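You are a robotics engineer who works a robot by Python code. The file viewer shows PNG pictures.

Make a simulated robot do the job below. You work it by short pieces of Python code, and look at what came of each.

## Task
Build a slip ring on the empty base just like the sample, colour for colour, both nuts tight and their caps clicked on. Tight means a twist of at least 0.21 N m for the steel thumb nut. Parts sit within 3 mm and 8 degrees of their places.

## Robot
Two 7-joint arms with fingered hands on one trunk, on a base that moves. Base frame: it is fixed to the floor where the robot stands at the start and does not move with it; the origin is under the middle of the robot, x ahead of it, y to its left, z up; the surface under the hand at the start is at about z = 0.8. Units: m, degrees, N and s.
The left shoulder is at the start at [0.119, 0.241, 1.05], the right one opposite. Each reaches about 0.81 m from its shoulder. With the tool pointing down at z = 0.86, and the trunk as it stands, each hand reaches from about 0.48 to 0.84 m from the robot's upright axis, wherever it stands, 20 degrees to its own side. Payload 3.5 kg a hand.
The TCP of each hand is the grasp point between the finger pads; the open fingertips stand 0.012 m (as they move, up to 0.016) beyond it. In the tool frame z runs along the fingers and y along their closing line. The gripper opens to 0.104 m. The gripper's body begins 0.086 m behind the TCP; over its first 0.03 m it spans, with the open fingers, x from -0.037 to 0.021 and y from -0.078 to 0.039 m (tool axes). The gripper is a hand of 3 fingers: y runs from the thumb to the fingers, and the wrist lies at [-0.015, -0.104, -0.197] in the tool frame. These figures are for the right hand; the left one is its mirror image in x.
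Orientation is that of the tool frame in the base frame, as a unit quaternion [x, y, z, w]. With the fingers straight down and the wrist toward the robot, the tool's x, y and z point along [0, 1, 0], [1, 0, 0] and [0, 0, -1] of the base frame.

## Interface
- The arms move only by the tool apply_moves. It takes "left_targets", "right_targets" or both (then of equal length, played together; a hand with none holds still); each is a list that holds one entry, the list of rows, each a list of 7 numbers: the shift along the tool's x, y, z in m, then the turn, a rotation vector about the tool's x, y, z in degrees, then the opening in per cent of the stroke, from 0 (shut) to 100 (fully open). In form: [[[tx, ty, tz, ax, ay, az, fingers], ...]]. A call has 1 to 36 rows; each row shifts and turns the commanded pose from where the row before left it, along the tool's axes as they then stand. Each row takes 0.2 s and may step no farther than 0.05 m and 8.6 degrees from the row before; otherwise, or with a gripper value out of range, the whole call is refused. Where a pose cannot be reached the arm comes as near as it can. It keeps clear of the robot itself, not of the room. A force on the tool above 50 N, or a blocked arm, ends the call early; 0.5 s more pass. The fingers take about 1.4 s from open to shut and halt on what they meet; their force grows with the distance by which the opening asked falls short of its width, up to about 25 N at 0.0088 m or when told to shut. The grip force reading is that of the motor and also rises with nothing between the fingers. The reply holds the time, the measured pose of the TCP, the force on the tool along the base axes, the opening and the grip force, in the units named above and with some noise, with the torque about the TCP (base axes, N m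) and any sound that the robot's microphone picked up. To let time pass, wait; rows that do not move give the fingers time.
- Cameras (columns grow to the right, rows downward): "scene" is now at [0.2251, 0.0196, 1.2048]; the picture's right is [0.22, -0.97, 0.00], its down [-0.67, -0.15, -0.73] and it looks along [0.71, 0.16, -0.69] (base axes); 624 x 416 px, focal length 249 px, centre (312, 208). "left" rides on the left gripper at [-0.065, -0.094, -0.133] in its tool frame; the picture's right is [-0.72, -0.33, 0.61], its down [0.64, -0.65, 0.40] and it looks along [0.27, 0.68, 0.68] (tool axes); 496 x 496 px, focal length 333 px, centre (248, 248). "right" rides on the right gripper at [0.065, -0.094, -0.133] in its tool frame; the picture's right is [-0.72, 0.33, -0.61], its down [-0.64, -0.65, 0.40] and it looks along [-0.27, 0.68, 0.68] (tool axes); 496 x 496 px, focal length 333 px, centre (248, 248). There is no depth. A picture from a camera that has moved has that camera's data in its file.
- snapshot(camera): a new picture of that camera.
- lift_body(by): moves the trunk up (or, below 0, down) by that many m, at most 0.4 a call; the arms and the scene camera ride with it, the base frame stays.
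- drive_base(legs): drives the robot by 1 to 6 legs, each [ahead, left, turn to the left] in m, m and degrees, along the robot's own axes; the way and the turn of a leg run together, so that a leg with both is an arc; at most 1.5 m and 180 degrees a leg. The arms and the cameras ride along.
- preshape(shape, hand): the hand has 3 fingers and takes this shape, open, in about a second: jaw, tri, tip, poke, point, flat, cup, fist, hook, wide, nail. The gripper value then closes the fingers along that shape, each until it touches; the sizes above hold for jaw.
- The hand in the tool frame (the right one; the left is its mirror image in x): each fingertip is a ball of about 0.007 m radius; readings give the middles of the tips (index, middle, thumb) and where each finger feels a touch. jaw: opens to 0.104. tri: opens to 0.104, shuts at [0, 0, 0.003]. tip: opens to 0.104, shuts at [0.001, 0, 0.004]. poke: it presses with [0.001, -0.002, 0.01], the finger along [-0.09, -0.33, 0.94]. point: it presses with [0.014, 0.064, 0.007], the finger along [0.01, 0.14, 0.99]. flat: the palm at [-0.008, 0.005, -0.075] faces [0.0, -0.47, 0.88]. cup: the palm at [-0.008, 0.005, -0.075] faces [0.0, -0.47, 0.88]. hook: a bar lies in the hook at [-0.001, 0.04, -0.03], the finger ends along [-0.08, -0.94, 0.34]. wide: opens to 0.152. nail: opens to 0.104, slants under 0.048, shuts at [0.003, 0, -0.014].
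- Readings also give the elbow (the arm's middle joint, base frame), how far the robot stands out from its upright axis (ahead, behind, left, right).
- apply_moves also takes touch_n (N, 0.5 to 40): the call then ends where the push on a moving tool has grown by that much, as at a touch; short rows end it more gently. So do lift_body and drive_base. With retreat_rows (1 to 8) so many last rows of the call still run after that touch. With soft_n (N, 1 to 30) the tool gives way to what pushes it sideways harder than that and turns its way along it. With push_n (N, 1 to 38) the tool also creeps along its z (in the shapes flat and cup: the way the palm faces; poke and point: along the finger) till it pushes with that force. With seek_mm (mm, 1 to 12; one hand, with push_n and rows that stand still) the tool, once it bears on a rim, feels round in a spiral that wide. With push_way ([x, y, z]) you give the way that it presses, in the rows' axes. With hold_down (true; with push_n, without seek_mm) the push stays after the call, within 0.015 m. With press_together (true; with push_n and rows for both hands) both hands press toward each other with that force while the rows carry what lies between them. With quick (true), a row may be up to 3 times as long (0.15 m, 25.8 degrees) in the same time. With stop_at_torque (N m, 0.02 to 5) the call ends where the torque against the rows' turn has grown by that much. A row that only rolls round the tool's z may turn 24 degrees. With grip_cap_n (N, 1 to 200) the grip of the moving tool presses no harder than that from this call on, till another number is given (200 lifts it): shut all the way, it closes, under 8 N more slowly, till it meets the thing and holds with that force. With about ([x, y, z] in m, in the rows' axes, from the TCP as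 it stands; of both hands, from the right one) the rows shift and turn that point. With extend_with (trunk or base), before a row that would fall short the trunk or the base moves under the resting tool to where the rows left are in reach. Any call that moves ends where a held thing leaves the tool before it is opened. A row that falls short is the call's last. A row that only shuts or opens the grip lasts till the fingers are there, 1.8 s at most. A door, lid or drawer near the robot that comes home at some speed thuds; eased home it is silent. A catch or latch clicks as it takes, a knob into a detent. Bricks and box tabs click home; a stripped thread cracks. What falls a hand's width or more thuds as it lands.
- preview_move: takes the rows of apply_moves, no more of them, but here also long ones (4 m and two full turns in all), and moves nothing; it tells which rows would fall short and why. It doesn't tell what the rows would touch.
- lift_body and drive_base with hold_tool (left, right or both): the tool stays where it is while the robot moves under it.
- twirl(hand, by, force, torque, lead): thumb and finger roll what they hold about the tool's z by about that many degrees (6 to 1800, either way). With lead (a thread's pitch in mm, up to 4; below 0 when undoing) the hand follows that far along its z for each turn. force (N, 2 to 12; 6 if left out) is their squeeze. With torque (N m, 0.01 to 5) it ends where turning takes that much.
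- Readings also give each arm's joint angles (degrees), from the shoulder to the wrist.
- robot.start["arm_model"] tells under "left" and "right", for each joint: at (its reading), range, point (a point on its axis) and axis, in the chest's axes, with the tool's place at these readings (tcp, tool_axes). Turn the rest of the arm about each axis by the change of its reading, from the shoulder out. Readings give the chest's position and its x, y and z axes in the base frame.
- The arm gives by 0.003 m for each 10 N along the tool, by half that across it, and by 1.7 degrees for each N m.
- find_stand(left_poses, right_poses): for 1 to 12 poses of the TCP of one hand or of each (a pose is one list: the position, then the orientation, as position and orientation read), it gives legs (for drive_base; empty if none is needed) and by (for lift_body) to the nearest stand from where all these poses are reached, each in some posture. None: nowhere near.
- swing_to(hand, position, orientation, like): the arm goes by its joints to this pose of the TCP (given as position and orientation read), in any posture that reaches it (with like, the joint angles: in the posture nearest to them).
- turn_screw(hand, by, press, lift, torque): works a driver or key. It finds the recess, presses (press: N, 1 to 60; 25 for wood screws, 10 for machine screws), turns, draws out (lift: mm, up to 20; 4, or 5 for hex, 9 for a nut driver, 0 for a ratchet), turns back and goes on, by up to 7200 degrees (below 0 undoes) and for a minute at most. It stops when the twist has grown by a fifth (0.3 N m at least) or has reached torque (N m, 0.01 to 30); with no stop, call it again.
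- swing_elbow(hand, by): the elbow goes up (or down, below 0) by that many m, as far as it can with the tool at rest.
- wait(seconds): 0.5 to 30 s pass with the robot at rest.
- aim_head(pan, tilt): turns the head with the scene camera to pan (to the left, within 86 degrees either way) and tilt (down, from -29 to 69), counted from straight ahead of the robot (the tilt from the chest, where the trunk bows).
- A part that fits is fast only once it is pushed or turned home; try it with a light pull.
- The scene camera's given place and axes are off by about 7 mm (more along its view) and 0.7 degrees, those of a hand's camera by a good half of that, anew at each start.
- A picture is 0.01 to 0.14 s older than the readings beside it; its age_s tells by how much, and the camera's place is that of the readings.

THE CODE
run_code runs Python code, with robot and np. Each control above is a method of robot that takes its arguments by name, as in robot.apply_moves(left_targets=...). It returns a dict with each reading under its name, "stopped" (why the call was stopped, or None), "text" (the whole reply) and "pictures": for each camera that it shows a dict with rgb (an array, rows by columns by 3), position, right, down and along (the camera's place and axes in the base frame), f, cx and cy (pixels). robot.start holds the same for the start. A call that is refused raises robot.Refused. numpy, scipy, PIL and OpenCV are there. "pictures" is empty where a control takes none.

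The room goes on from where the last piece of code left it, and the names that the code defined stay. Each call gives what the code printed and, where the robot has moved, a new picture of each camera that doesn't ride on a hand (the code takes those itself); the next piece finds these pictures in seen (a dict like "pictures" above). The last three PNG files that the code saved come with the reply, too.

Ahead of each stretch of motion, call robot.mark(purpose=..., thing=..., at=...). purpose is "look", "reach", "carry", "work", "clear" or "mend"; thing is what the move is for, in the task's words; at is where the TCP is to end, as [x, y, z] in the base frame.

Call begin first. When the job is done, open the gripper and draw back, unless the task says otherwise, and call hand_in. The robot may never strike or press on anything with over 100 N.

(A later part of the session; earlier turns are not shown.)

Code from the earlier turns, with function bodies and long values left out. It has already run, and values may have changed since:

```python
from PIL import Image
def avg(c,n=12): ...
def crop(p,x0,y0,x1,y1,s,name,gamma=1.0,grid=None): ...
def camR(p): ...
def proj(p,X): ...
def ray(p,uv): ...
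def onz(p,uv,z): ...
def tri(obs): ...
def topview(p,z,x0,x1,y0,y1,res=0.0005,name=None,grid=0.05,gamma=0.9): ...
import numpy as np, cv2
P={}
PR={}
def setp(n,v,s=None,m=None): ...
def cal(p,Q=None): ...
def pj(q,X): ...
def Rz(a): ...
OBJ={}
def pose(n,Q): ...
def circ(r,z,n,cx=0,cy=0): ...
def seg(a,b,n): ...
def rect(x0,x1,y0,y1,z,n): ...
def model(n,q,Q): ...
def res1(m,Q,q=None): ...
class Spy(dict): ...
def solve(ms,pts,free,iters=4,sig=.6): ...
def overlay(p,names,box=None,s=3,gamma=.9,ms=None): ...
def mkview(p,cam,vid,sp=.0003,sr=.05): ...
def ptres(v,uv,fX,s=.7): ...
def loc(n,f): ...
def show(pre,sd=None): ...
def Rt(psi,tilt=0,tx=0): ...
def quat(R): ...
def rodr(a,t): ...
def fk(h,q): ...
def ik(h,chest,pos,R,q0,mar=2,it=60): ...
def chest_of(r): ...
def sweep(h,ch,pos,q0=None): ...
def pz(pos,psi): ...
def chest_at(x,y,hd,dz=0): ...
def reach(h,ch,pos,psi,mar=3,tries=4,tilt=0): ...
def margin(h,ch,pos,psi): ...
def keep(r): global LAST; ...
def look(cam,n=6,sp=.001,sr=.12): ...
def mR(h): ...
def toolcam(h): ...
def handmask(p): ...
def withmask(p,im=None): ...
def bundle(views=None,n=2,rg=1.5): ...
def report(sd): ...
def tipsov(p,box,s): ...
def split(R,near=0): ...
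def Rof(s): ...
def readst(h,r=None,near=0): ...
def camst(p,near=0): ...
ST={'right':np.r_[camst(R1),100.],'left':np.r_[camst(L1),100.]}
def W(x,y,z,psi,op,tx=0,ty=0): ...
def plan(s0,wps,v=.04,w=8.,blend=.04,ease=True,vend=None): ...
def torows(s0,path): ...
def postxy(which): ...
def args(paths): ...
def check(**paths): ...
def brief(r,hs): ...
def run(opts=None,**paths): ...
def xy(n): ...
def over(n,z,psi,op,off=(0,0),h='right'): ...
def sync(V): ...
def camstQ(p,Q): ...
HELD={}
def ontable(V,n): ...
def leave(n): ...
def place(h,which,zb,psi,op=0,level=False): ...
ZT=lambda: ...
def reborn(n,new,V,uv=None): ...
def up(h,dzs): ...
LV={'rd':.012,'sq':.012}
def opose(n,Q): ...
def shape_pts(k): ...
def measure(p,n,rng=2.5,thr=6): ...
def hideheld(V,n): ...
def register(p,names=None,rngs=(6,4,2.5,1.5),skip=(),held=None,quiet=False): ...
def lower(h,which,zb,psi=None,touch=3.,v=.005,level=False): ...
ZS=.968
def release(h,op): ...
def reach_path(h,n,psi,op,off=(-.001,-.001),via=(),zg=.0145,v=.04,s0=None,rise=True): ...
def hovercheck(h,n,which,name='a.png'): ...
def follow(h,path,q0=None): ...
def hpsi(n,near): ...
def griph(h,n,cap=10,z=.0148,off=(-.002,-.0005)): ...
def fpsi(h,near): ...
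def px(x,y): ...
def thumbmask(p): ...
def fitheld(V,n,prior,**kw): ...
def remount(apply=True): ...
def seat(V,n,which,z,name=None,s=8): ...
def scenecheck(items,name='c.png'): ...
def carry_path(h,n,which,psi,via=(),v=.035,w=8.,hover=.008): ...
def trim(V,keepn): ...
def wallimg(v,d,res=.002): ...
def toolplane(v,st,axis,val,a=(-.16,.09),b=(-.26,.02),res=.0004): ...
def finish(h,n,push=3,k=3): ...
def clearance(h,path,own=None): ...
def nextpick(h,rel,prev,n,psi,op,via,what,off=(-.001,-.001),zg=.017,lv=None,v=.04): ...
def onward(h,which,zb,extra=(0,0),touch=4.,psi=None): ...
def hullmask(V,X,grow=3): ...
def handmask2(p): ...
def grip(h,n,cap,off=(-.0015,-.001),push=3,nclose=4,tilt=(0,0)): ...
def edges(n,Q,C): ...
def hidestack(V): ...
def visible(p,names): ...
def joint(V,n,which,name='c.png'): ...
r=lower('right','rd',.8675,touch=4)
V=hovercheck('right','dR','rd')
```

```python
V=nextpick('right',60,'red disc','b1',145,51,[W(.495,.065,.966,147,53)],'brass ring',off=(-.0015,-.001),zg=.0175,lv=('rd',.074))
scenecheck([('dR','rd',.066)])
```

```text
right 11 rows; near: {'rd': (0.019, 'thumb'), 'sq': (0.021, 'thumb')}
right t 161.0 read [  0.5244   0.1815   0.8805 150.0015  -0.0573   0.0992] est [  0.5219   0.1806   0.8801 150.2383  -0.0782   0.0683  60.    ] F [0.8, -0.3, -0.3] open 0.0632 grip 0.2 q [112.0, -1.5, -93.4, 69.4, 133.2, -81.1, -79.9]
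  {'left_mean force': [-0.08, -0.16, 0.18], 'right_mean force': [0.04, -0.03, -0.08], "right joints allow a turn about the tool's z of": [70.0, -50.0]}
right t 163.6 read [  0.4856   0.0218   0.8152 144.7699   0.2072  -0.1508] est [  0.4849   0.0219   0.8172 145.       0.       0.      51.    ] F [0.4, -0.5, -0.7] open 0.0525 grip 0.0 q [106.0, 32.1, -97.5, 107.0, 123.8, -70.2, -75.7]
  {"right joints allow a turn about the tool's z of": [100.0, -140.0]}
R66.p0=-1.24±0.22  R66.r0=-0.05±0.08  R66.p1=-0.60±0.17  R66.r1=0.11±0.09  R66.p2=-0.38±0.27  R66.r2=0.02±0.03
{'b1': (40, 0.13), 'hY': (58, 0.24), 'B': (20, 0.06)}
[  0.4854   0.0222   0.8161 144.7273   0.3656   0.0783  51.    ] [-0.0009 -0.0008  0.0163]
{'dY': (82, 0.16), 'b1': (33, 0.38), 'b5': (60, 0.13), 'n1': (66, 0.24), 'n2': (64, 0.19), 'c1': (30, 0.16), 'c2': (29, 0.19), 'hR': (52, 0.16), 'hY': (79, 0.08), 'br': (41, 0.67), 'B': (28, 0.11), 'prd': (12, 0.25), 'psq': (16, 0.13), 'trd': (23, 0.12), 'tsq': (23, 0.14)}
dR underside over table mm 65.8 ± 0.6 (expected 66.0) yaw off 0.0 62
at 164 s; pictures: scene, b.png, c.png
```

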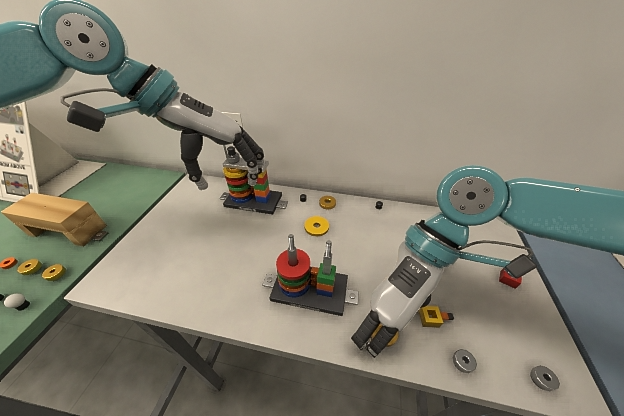

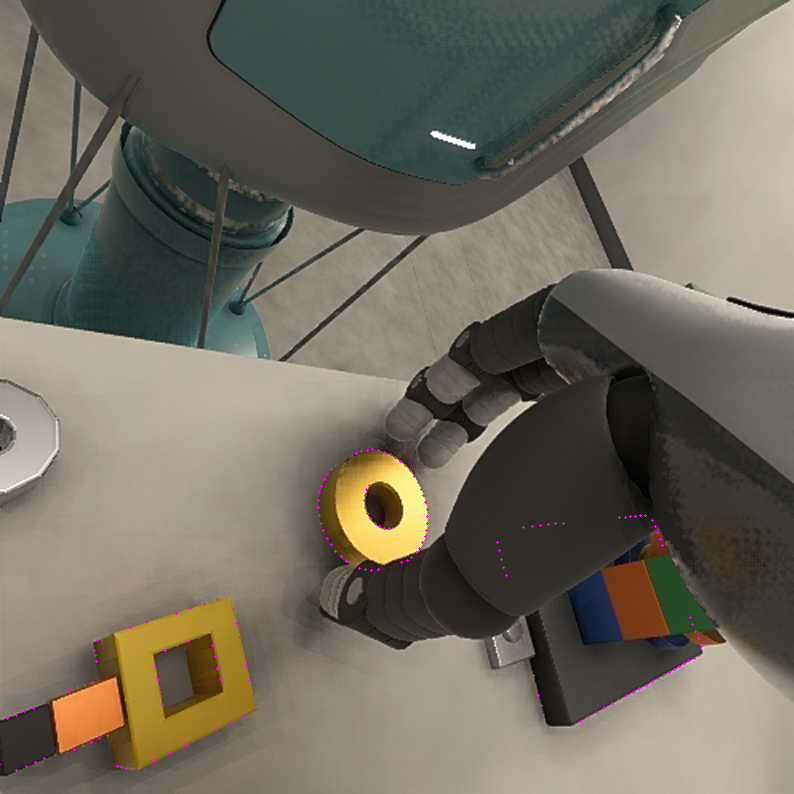

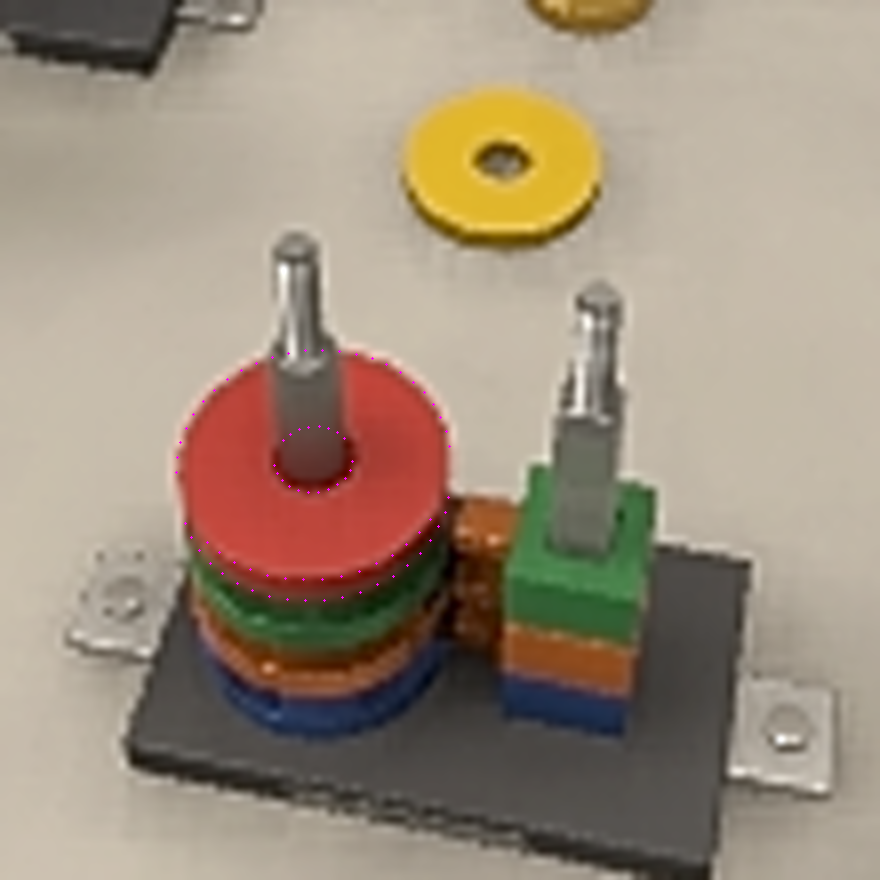

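```python
r,V=grip('right','b1',8)
if r['right_gripper_force']>5:
    pa,tgt=carry_path('right','b1','rd',152)
    if check(right=pa):
        leave('b1');robot.mark(purpose="carry",thing="brass ring onto the round post",at=[tgt[0],tgt[1],.888])
        r=run(right=pa);V=hovercheck('right','b1','rd');joint(V,'b1','rd')
```

```text
right t 166.4 read [  0.4845   0.0206   0.813  144.6156  -0.151   -0.2069] est [  0.4845   0.0206   0.813  144.6156  -0.151   -0.2069   0.    ] F [0.2, -0.6, 2.7] open 0.034 grip 7.3 q [105.7, 31.9, -97.8, 107.2, 123.1, -70.1, -75.3]
  {'left_mean force': [0.16, -0.12, -0.04], 'right_mean force': [0.25, -0.08, 1.36], 'right_touch': [[0.0047, 0.0172, 0.0043], [-0.0081, 0.0179, 0.003], [-0.0009, -0.0204, 0.0029]], "right joints allow a turn about the tool's z of": [100.0, -140.0]}
{'hY': (58, 0.15), 'B': (25, 0.01)}
H.x=487.58±0.26  H.y=22.04±0.26  H.z=799.74±0.29  H.a=-0.00  H.tx=-0.00±0.49  H.ty=0.01±0.49
held in tool mm [-1.8 -2.4 12. ] edges 19 res 0.08
right 13 rows; near: {'sq': (0.02, 'thumb'), 'rd': (0.01, 'thumb')}
right t 169.5 read [  0.5244   0.1782   0.9574 152.1043  -0.2944  -0.1773] est [  0.5223   0.1786   0.9576 152.       0.       0.       0.    ] F [-0.8, 0.6, 0.2] open 0.0341 grip 8.2 q [117.8, -3.3, -87.1, 64.3, 135.9, -90.4, -78.3]
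  {'right_touch': [[0.0042, 0.0175, 0.0044], [-0.0078, 0.0182, 0.0042], [0.0001, -0.0205, 0.0034]], "right joints allow a turn about the tool's z of": [160.0, -40.0]}
{'B': (9, 0.12), 'prd': (12, 0.13), 'psq': (9, 0.23), 'tsq': (15, 0.23)}
[  0.5225   0.1789   0.957  152.0461  -0.2765  -0.2177   0.    ]
H.x=525.77±0.51  H.y=179.59±0.52  H.z=944.76±0.66  H.a=7.32  H.tx=1.70±1.89  H.ty=0.62±2.08
held in tool mm [-2.2 -2.5 12.2] edges 19 res 0.13
hole - post mm [0.4055 0.4721] yaw off -86.02387051641989
{'dY': (69, 0.13), 'b5': (60, 0.12), 'n1': (65, 0.25), 'n2': (63, 0.14), 'c1': (16, 0.13), 'c2': (29, 0.13), 'hR': (66, 0.13), 'hY': (80, 0.13), 'br': (64, 0.19), 'B': (28, 0.12), 'prd': (12, 0.26), 'psq': (16, 0.26), 'tsq': (24, 0.24)}
H.x=525.30±0.25  H.y=179.95±0.23  H.z=943.94±0.29  H.a=7.32  H.tx=0.77±1.23  H.ty=1.97±1.07
joint: hole - post mm [-0.0696  0.8347] scene res 0.22044919101590787 52 in tool [-0.0022 -0.0021  0.0127]
at 170 s; pictures: scene, b.png, a.png, c.png
```

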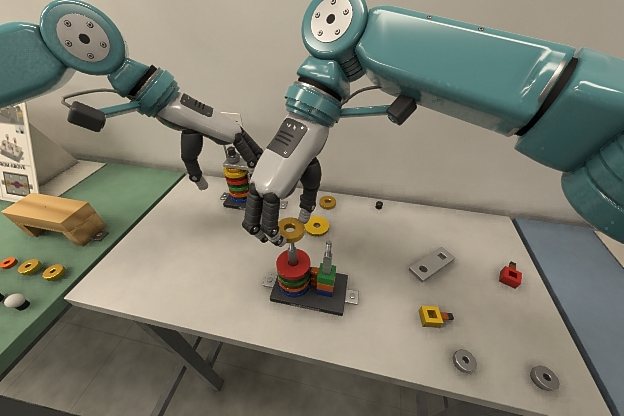

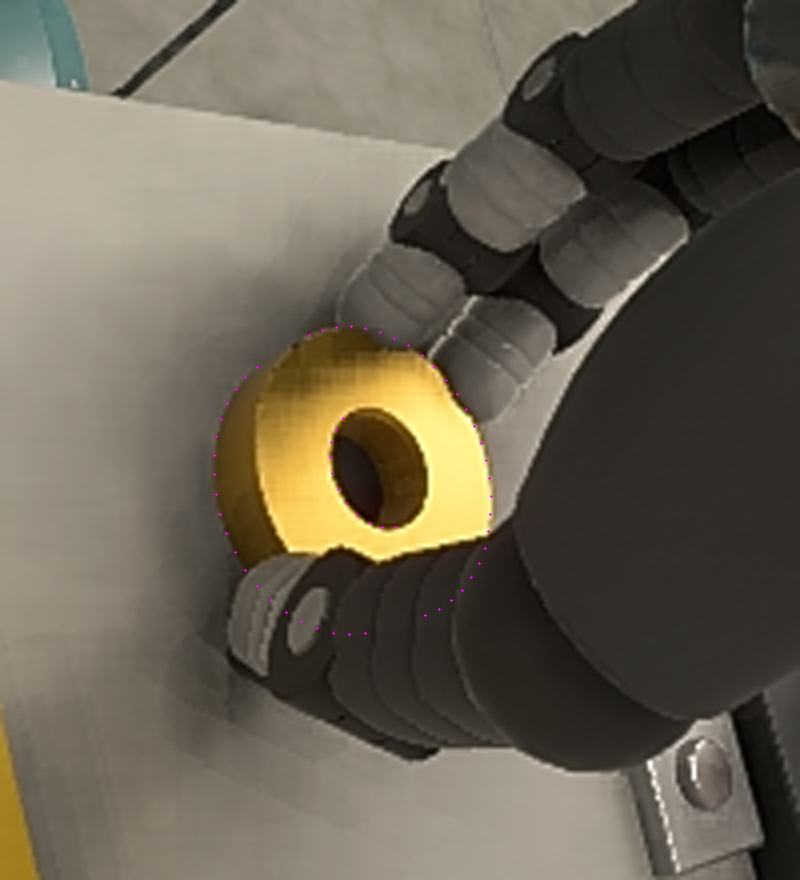

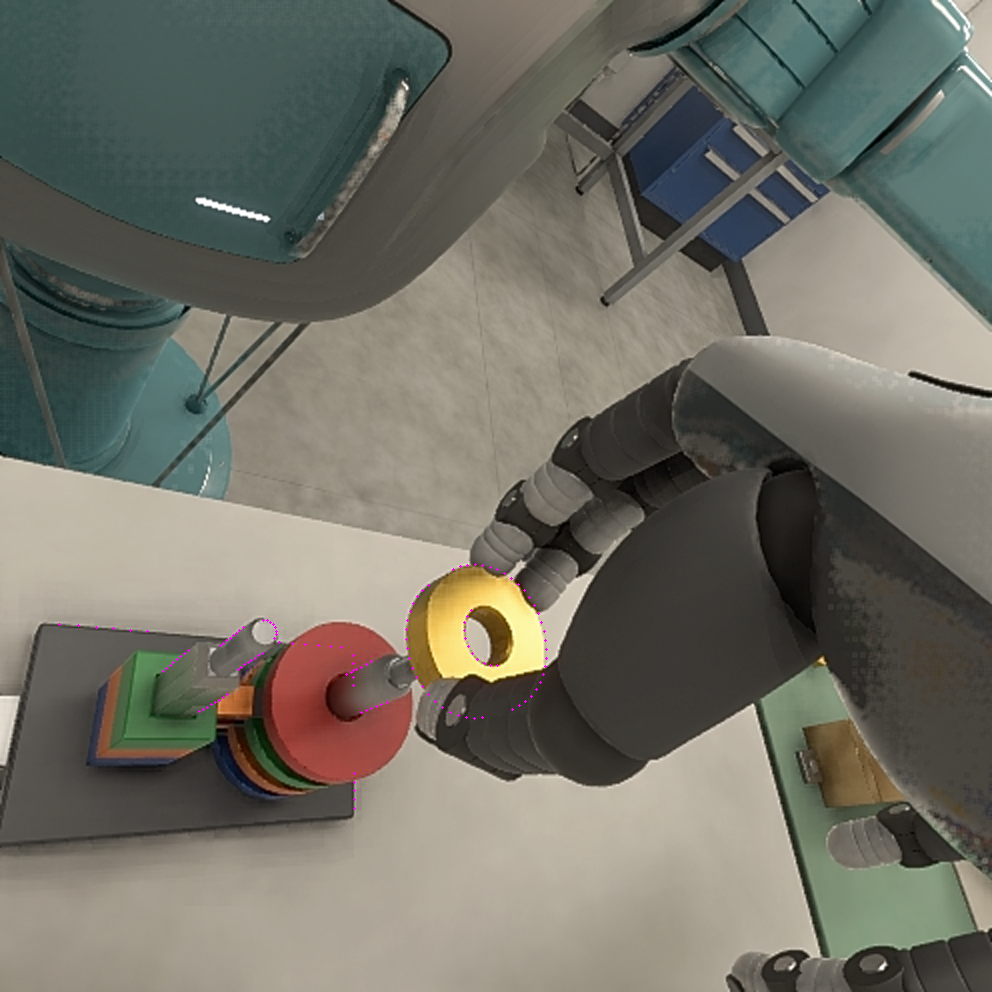

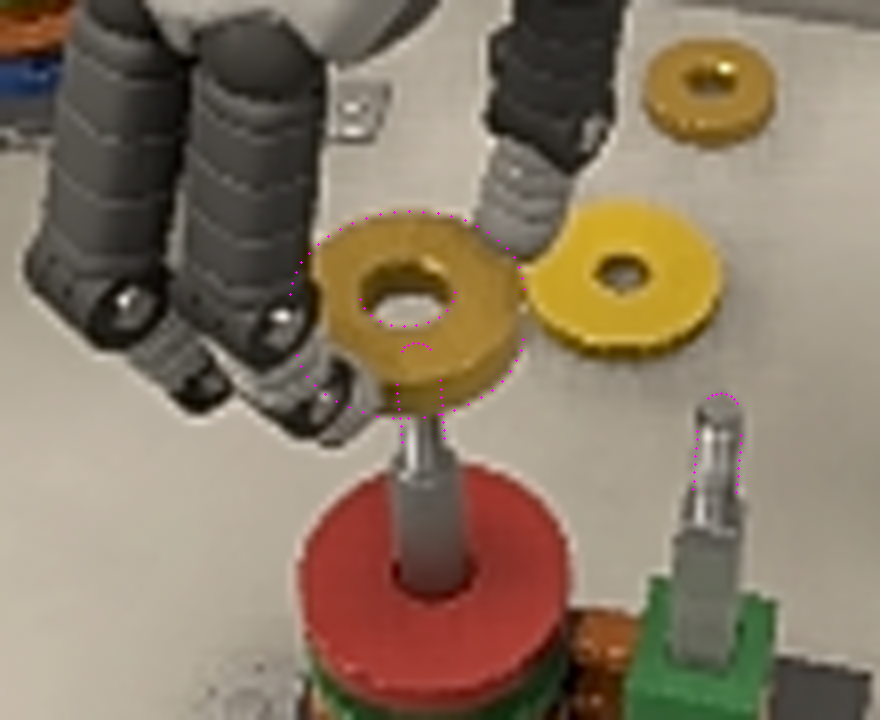

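```python
r=lower('right','rd',.876,touch=4.5)
V=hovercheck('right','b1','rd');V['objs']=[]
if not r['stopped'] or P['H.z']<.88:
    V=nextpick('right',48,'brass ring','hR',hpsi('hR',70),39,[W(.575,.02,.965,112,43)],'red brush holder',off=(-.002,-.0005),zg=.018,lv=('rd',.084))
    V['mask']=handmask2(V);register(V);print(sync(V),ontable(V,'hR')[0])
    scenecheck([('b1','rd',.074)])
```

```text
14 {'rd': (0.003, 'thumb'), 'sq': (0.024, 'thumb')}
right t 172.7 read [  0.5235   0.177    0.8885 151.8489   0.0394   0.1572] est [  0.5225   0.1782   0.8887 152.0354   0.       0.       0.    ] F [1.1, -0.2, -1.1] open 0.0341 grip 8.5 q [111.1, -1.5, -90.8, 68.7, 131.8, -84.1, -80.5]
  {'right_touch': [[0.0036, 0.017, 0.0038], [-0.008, 0.0172, 0.0045], [-0.0009, -0.0198, 0.0037]], "right joints allow a turn about the tool's z of": [80.0, -50.0]}
{'B': (8, 0.19), 'psq': (8, 0.26), 'tsq': (12, 0.06)}
[  0.522    0.1771   0.8887 152.0234   0.0672   0.3769   0.    ]
H.x=525.09±0.67  H.y=178.13±0.71  H.z=876.01±0.67  H.a=7.31  H.tx=1.07±2.40  H.ty=2.38±2.75
held in tool mm [-2.4 -2.3 12.7] edges 18 res 0.12
hole - post mm [-0.2764 -0.9857] yaw off -86.03470026715046
right 16 rows; near: {'rd': (0.015, 'thumb'), 'sq': (0.018, 'fing')}
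right t 174.2 read [  0.5233   0.1771   0.8886 152.0061   0.0784   0.3145] est [  0.522    0.1771   0.8887 152.0234   0.0672   0.3769  48.    ] F [-0.7, -0.3, -0.3] open 0.0491 grip 0.2 q [111.1, -1.6, -90.8, 68.6, 131.9, -84.2, -80.6]
  {'left_mean force': [-0.23, 0.06, 0.12], 'right_mean force': [0.5, 0.11, -0.27], "right joints allow a turn about the tool's z of": [80.0, -50.0]}
right t 177.8 read [ 0.6432 -0.1868  0.8177 70.8869  0.      0.    ] est [ 0.6395 -0.1882  0.8177 71.1234  0.      0.     39.    ] F [-0.7, -0.6, 0.4] open 0.0409 grip 0.0 q [111.5, 65.7, -103.9, 98.1, 117.6, -52.6, -47.2]
  {"right joints allow a turn about the tool's z of": [190.0, -140.0]}
R72.p0=-0.68±0.17  R72.r0=-0.01±0.03  R72.p1=0.42±0.12  R72.r1=0.06±0.04  R72.p2=-0.10±0.16  R72.r2=-0.09±0.02
{'dY': (82, 0.12), 'b5': (60, 0.15), 'c1': (30, 0.15), 'c2': (20, 0.14), 'hR': (35, 0.22), 'hY': (66, 0.21), 'br': (60, 0.32), 'B': (4, 0.34)}
[ 0.6422 -0.1861  0.8177 70.9799  0.1469 -0.0459 39.    ] [-0.0001 -0.0034  0.018 ]
R72.p0=-0.69±0.17  R72.r0=-0.01±0.03  R72.p1=0.44±0.11  R72.r1=0.06±0.04  R72.p2=-0.15±0.16  R72.r2=-0.10±0.02
{'dY': (82, 0.13), 'b5': (60, 0.16), 'c1': (30, 0.15), 'c2': (20, 0.16), 'hR': (44, 0.22), 'hY': (66, 0.22), 'br': (60, 0.33), 'B': (4, 0.32)}
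[ 0.6422 -0.186   0.8177 70.977   0.1531 -0.0437 39.    ] [-0.0002 -0.0035  0.0179]
{'dY': (82, 0.24), 'b5': (60, 0.12), 'n1': (66, 0.24), 'n2': (64, 0.25), 'c1': (30, 0.13), 'c2': (29, 0.12), 'hR': (66, 0.13), 'hY': (80, 0.12), 'br': (66, 0.24), 'B': (28, 0.14), 'prd': (6, 0.11), 'psq': (16, 0.24), 'trd': (24, 0.24), 'tsq': (24, 0.13)}
b1 underside over table mm 73.5 ± 0.7 (expected 74.0) yaw off -0.0 48
at 178 s; pictures: scene, a.png, b.png, c.png
```

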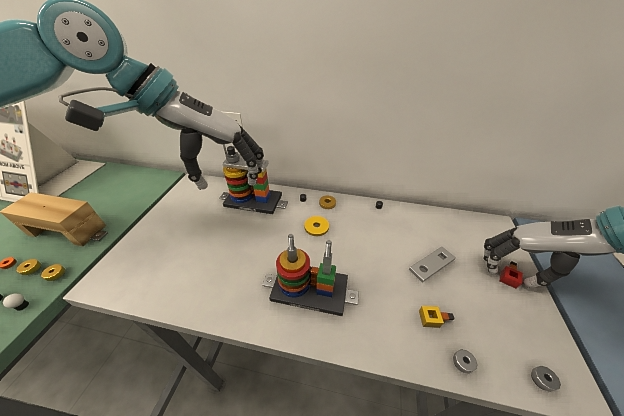

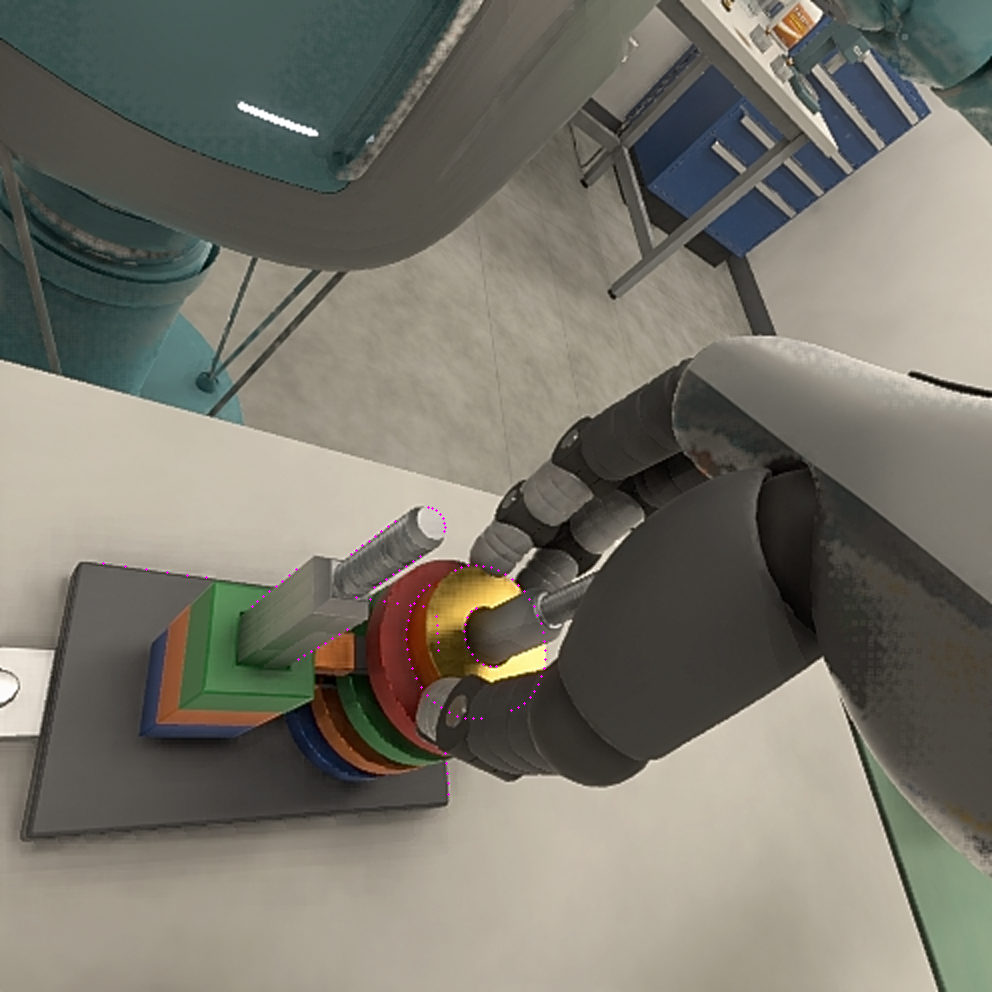

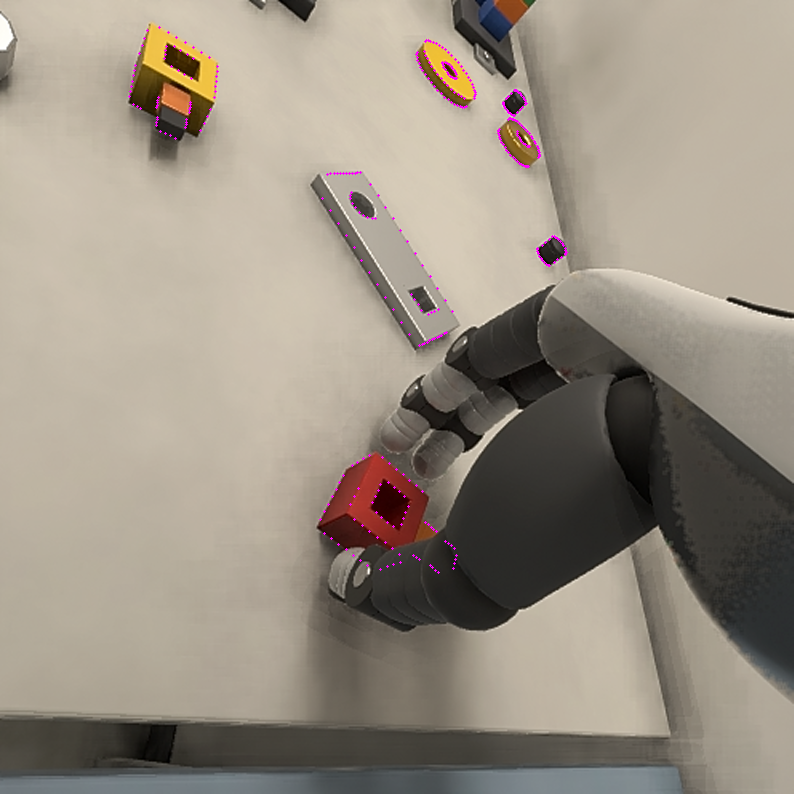

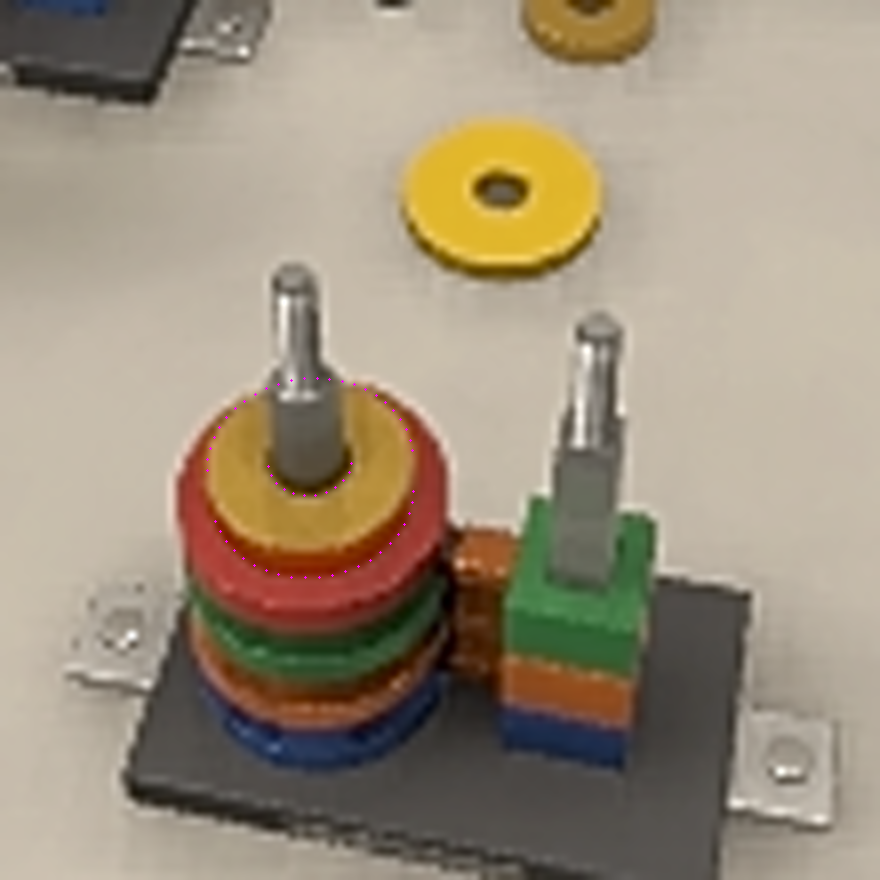

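```python
def griph(h,n,cap=10,z=.0148,off=(-.002,-.0012)):
    s=ST[h];g=over(n,P['zt']+z,hpsi(n,s[3]),s[6],off,h);c=g.copy();c[6]=0
    r=run(dict(grip_cap_n=cap),**{h:np.array([g,g,c])})
    V=look(h);register(V,skip=(n,),quiet=True);sync(V)
    HELD[h]=fitheld(V,n,ontable(V,n),sp=(.003,.003,.0003),st=1,sa=8)
    Image.fromarray(overlay(V,['H'],(150,200,350,420),4)).save('b.png')
    return r,V
r,V=griph('right','hR')
if r['right_gripper_force']>5:
    psi=fpsi('right',183);print(psi)
    pa,tgt=carry_path('right','hR','sq',psi,via=[W(.562,.035,.975,150,0)],w=8.2)
    if check(right=pa):
        leave('hR');robot.mark(purpose="carry",thing="red brush holder onto the square post",at=[tgt[0],tgt[1],.883])
        r=run(right=pa);V=hovercheck('right','hR','sq')
```

```text
right t 179.8 read [ 0.6395 -0.1889  0.8142 70.7739  0.      0.    ] est [ 0.6397 -0.1875  0.8145 71.1234  0.      0.      0.    ] F [0.0, 0.0, 0.2] open 0.0233 grip 10.0 q [111.1, 66.4, -103.9, 98.7, 117.3, -52.2, -47.4]
  {'left_mean force': [-0.2, 0.12, 0.03], 'right_mean force': [0.16, -0.17, 0.2], 'right_touch': [[0.0074, 0.0121, 0.0036], [-0.0109, 0.0125, 0.0045], [0.0003, -0.0147, 0.0037]], "right joints allow a turn about the tool's z of": [190.0, -140.0]}
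{'dY': (82, 0.12), 'b5': (59, 0.12), 'c1': (30, 0.12), 'c2': (25, 0.12), 'hY': (66, 0.19), 'br': (65, 0.31), 'B': (3, 0.38)}
H.x=641.24±0.26  H.y=-190.68±0.28  H.z=799.78±0.29  H.a=-21.83±0.89  H.tx=-0.45±0.66  H.ty=0.27±0.62
held in tool mm [-2.7 -1.4 14.7] edges 34 res 0.25
186.20770640850526
right 20 rows; near: {'sq': (0.013, 'thumb')}
right t 184.4 read [  0.526    0.1214   0.9592 186.1619   0.       0.    ] est [  0.5274   0.1223   0.9603 186.2077   0.       0.       0.    ] F [0.9, -0.1, 0.0] open 0.0213 grip 10.2 q [117.9, -4.7, -87.5, 61.4, 135.1, -111.3, -107.6]
  {'right_touch': [[0.006, 0.0125, 0.0047], [-0.0105, 0.012, 0.0036], [-0.0008, -0.0136, 0.0027]], "right joints allow a turn about the tool's z of": [230.0, -50.0]}
{'B': (9, 0.12), 'prd': (6, 0.13), 'psq': (14, 0.37), 'trd': (12, 0.12), 'tsq': (4, 0.12)}
[  0.524    0.1214   0.9585 186.3114  -0.0024   0.0327   0.    ]
H.x=525.55±0.60  H.y=124.54±0.25  H.z=944.18±0.60  H.a=92.43±0.83  H.tx=0.15±0.74  H.ty=-1.00±0.88
held in tool mm [-3.  -1.9 14.4] edges 33 res 0.22
hole - post mm [-2.9698 -0.6068] yaw off -0.90874859843683
at 184 s; pictures: scene, b.png, a.png
```

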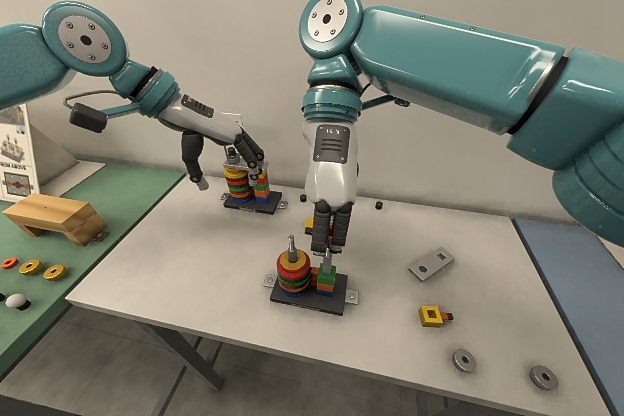

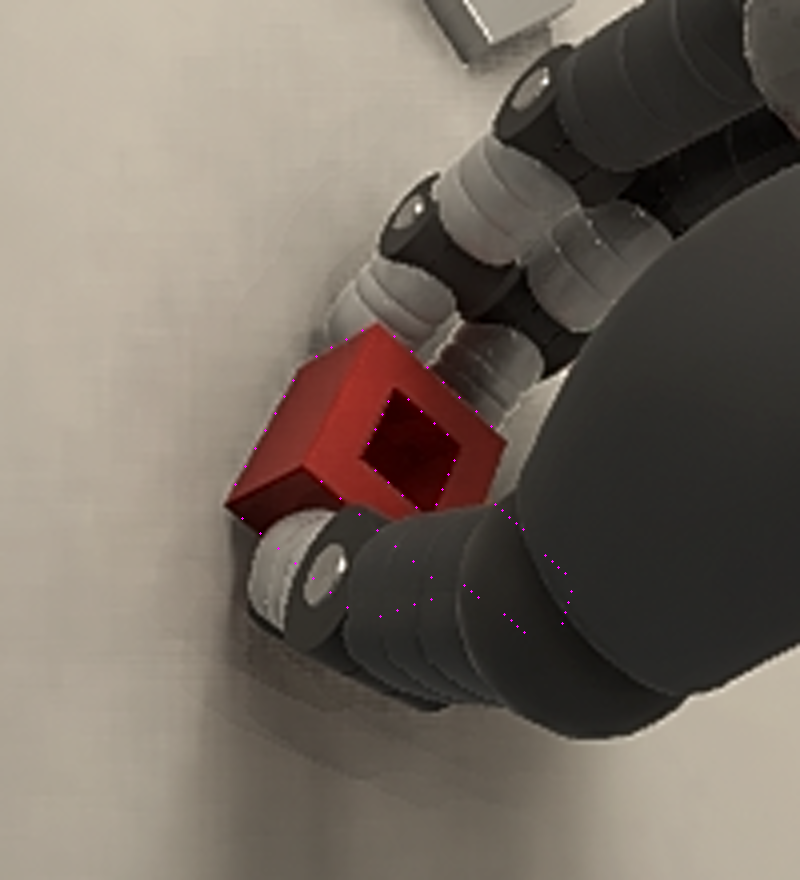

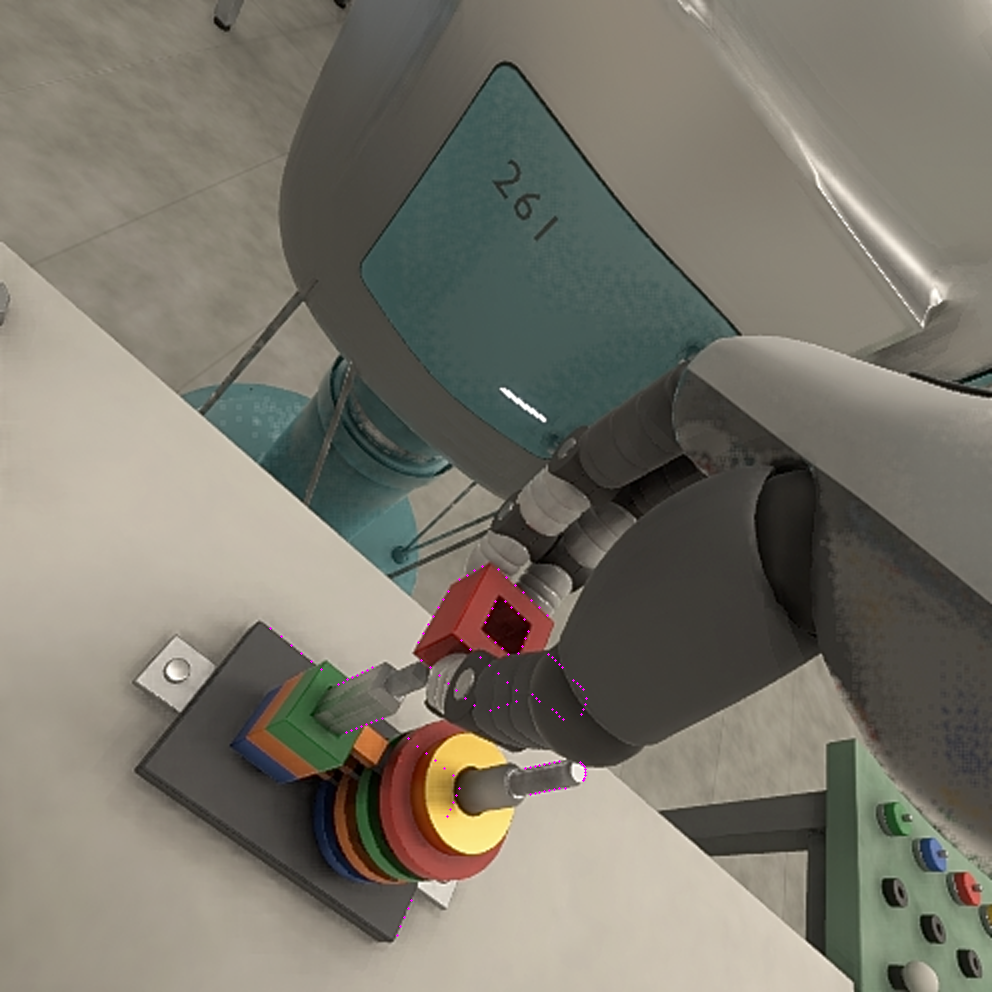

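```python
r=lower('right','sq',.868,psi=fpsi('right',183),touch=4.5)
V=hovercheck('right','hR','sq');V['objs']=[]
```

```text
16 {'sq': (0.002, 'thumb')}
right t 188.1 read [  0.5291   0.1221   0.8843 187.1325   0.0859  -0.0758] est [  0.527    0.122    0.8824 187.2201   0.       0.       0.    ] F [0.7, 0.8, -0.4] open 0.0207 grip 10.2 q [110.0, -4.1, -91.2, 64.0, 128.5, -105.8, -111.3]
  {'right_touch': [[0.0055, 0.0122, 0.0048], [-0.0111, 0.0106, 0.0042], [0.0004, -0.0138, 0.0031]], "right joints allow a turn about the tool's z of": [110.0, -70.0]}
{'B': (9, 0.12)}
[  0.526    0.1228   0.8832 187.2753  -0.0817  -0.1233   0.    ]
H.x=528.44±0.69  H.y=125.51±0.27  H.z=868.88±0.67  H.a=92.79±0.99  H.tx=-0.90±1.53  H.ty=-1.86±1.31
held in tool mm [-2.4 -2.8 14.3] edges 20 res 0.15
hole - post mm [-0.0725  0.3711] yaw off -0.5485239064731218
at 188 s; pictures: scene, a.png
```

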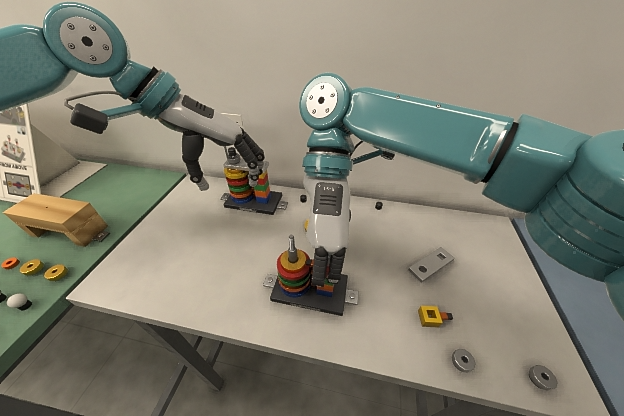

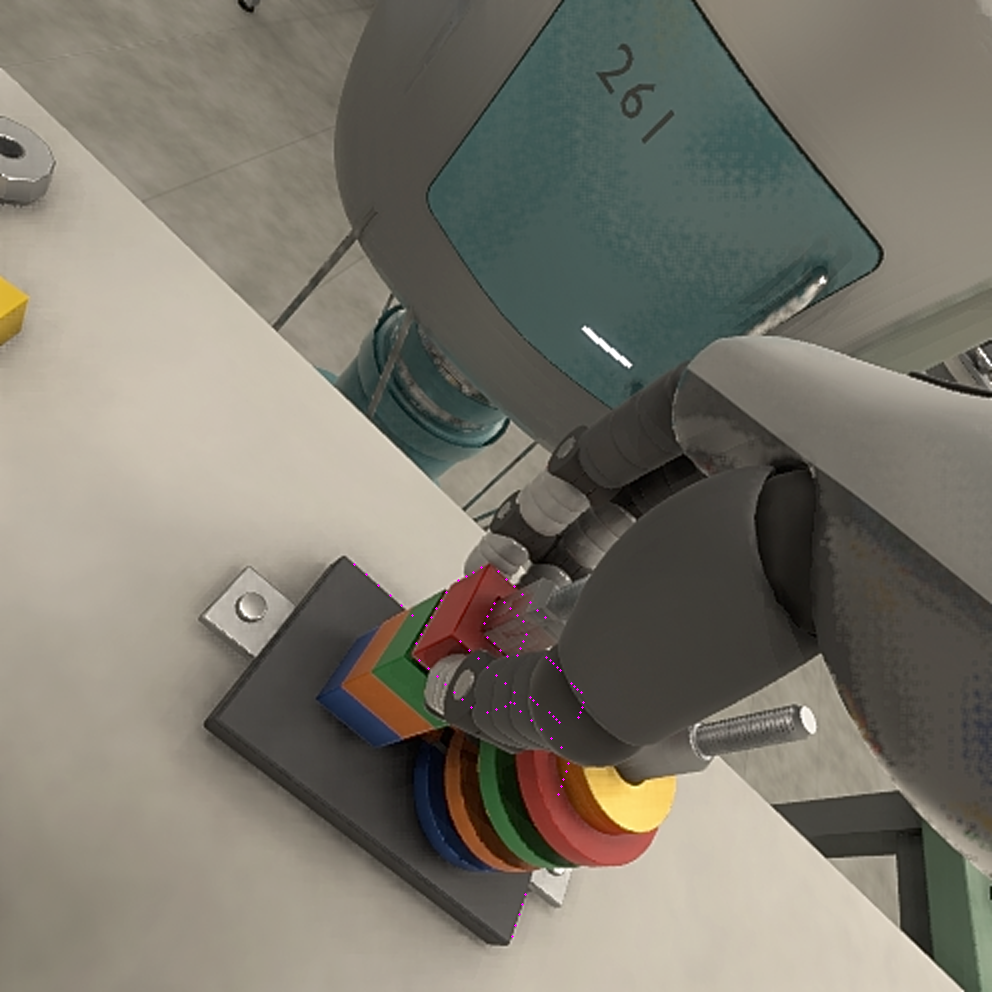

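```python
VL=look('left');register(VL,quiet=True);print(sync(VL));VL['objs']=[]
s0=ST['right'].copy();s0[6]=36
paR,gR=reach_path('right','hY',hpsi('hY',190),39,off=(-.002,-.0012),via=[W(.528,.03,.955,190,39)],s0=s0,zg=.018)
paL,gL=reach_path('left','dY',-80,63,via=[W(.655,.215,.93,-75,63)],zg=.0175,rise=False,v=.03)
paL=np.vstack([[ST['left']]*4,paL])
if check(right=paR,left=paL):
    robot.mark(purpose="clear",thing="red brush holder",at=[s0[0],s0[1],ZS]);release('right',36);LV['sq']=.084
    robot.mark(purpose="reach",thing="yellow disc (left hand), yellow brush holder (right hand)",at=list(gL[:3]))
    r=run(right=paR,left=paL)
    VR=look('right');VR['mask']=handmask2(VR);register(VR);print(sync(VR),ontable(VR,'hY')[0])
    V=look('left');register(V);print(sync(V),ontable(V,'dY')[0])
    Image.fromarray(overlay(V,V['objs'],None,1.6)).save('a.png');Image.fromarray(overlay(VR,VR['objs'],None,1.6)).save('b.png')
    scenecheck([('hR','sq',.066)])
```

```text
{'dY': (83, 0.13), 'c1': (22, 0.13), 'c2': (29, 0.13), 'hY': (45, 0.13), 'br': (47, 0.5), 'B': (31, 0.25), 'psq': (6, 0.38), 'tsq': (24, 0.13)}
[  0.5996   0.3157   0.9531 -61.7361  -0.1767   0.1131  63.    ]
right 10 rows; near: {'sq': (0.007, 'thumb')}
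left 14 rows; near: {}
right t 189.5 read [  0.5291   0.1221   0.8843 187.1325   0.0859  -0.0758] est [  0.526    0.1228   0.8832 187.2753  -0.0817  -0.1233  36.    ] F [0.0, -0.6, 0.6] open 0.0359 grip 0.0 q [110.0, -4.1, -91.2, 64.0, 128.5, -105.8, -111.3]
  {'left_mean force': [0.01, -0.01, -0.06], 'right_mean force': [0.15, -0.22, 0.0], "right joints allow a turn about the tool's z of": [110.0, -70.0]}
right t 192.8 read [  0.531   -0.0497   0.817  192.5909   0.       0.    ] est [  0.5274  -0.0481   0.8177 192.2843   0.       0.      39.    ] F [-0.1, 0.8, -0.1] open 0.0401 grip 0.1 q [107.6, 25.7, -99.8, 92.3, 122.2, -101.6, -122.7]
left t 192.8 read [  0.6735   0.1774   0.8165 -80.0158  -0.0843  -0.3525] est [  0.6727   0.1771   0.8172 -80.       0.       0.      63.    ] F [-0.1, 1.2, -0.5] open 0.0641 grip 0.1 q [101.0, 32.5, -89.9, 81.0, 110.0, -57.0, -42.1]
  {"left joints allow a turn about the tool's z of": [60.0, -210.0], "right joints allow a turn about the tool's z of": [170.0, -70.0]}
R78.p0=-0.32±0.22  R78.r0=-0.23±0.05  R78.p1=-1.53±0.26  R78.r1=-0.02±0.09  R78.p2=1.00±0.28  R78.r2=0.09±0.06
{'n1': (64, 0.62), 'n2': (62, 0.44), 'hY': (56, 0.14), 'B': (11, 0.55)}
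[  0.5296  -0.0509   0.8174 192.6358  -0.1707   0.0863  39.    ] [-0.0053  0.0002  0.0177]
L79.p0=0.87±0.24  L79.r0=0.02±0.04  L79.p1=0.80±0.15  L79.r1=-0.01±0.07  L79.p2=0.42±0.23  L79.r2=-0.00±0.05
{'dY': (60, 0.24), 'c1': (17, 0.12), 'br': (60, 0.78), 'B': (5, 0.26)}
[  0.673    0.178    0.8176 -80.079   -0.1192  -0.2664  63.    ] [ 0.0005 -0.0001  0.0178]
{'dY': (82, 0.15), 'b5': (44, 0.28), 'n1': (65, 0.16), 'n2': (64, 0.21), 'c1': (18, 0.85), 'c2': (29, 0.14), 'hY': (77, 0.19), 'br': (40, 0.97), 'B': (28, 0.13), 'prd': (6, 0.2), 'psq': (6, 0.22), 'trd': (24, 0.19), 'tsq': (24, 0.22)}
hR underside over table mm 65.9 ± 0.8 (expected 66.0) yaw off -1.2 51
at 193 s; pictures: scene, a.png, b.png, c.png
```

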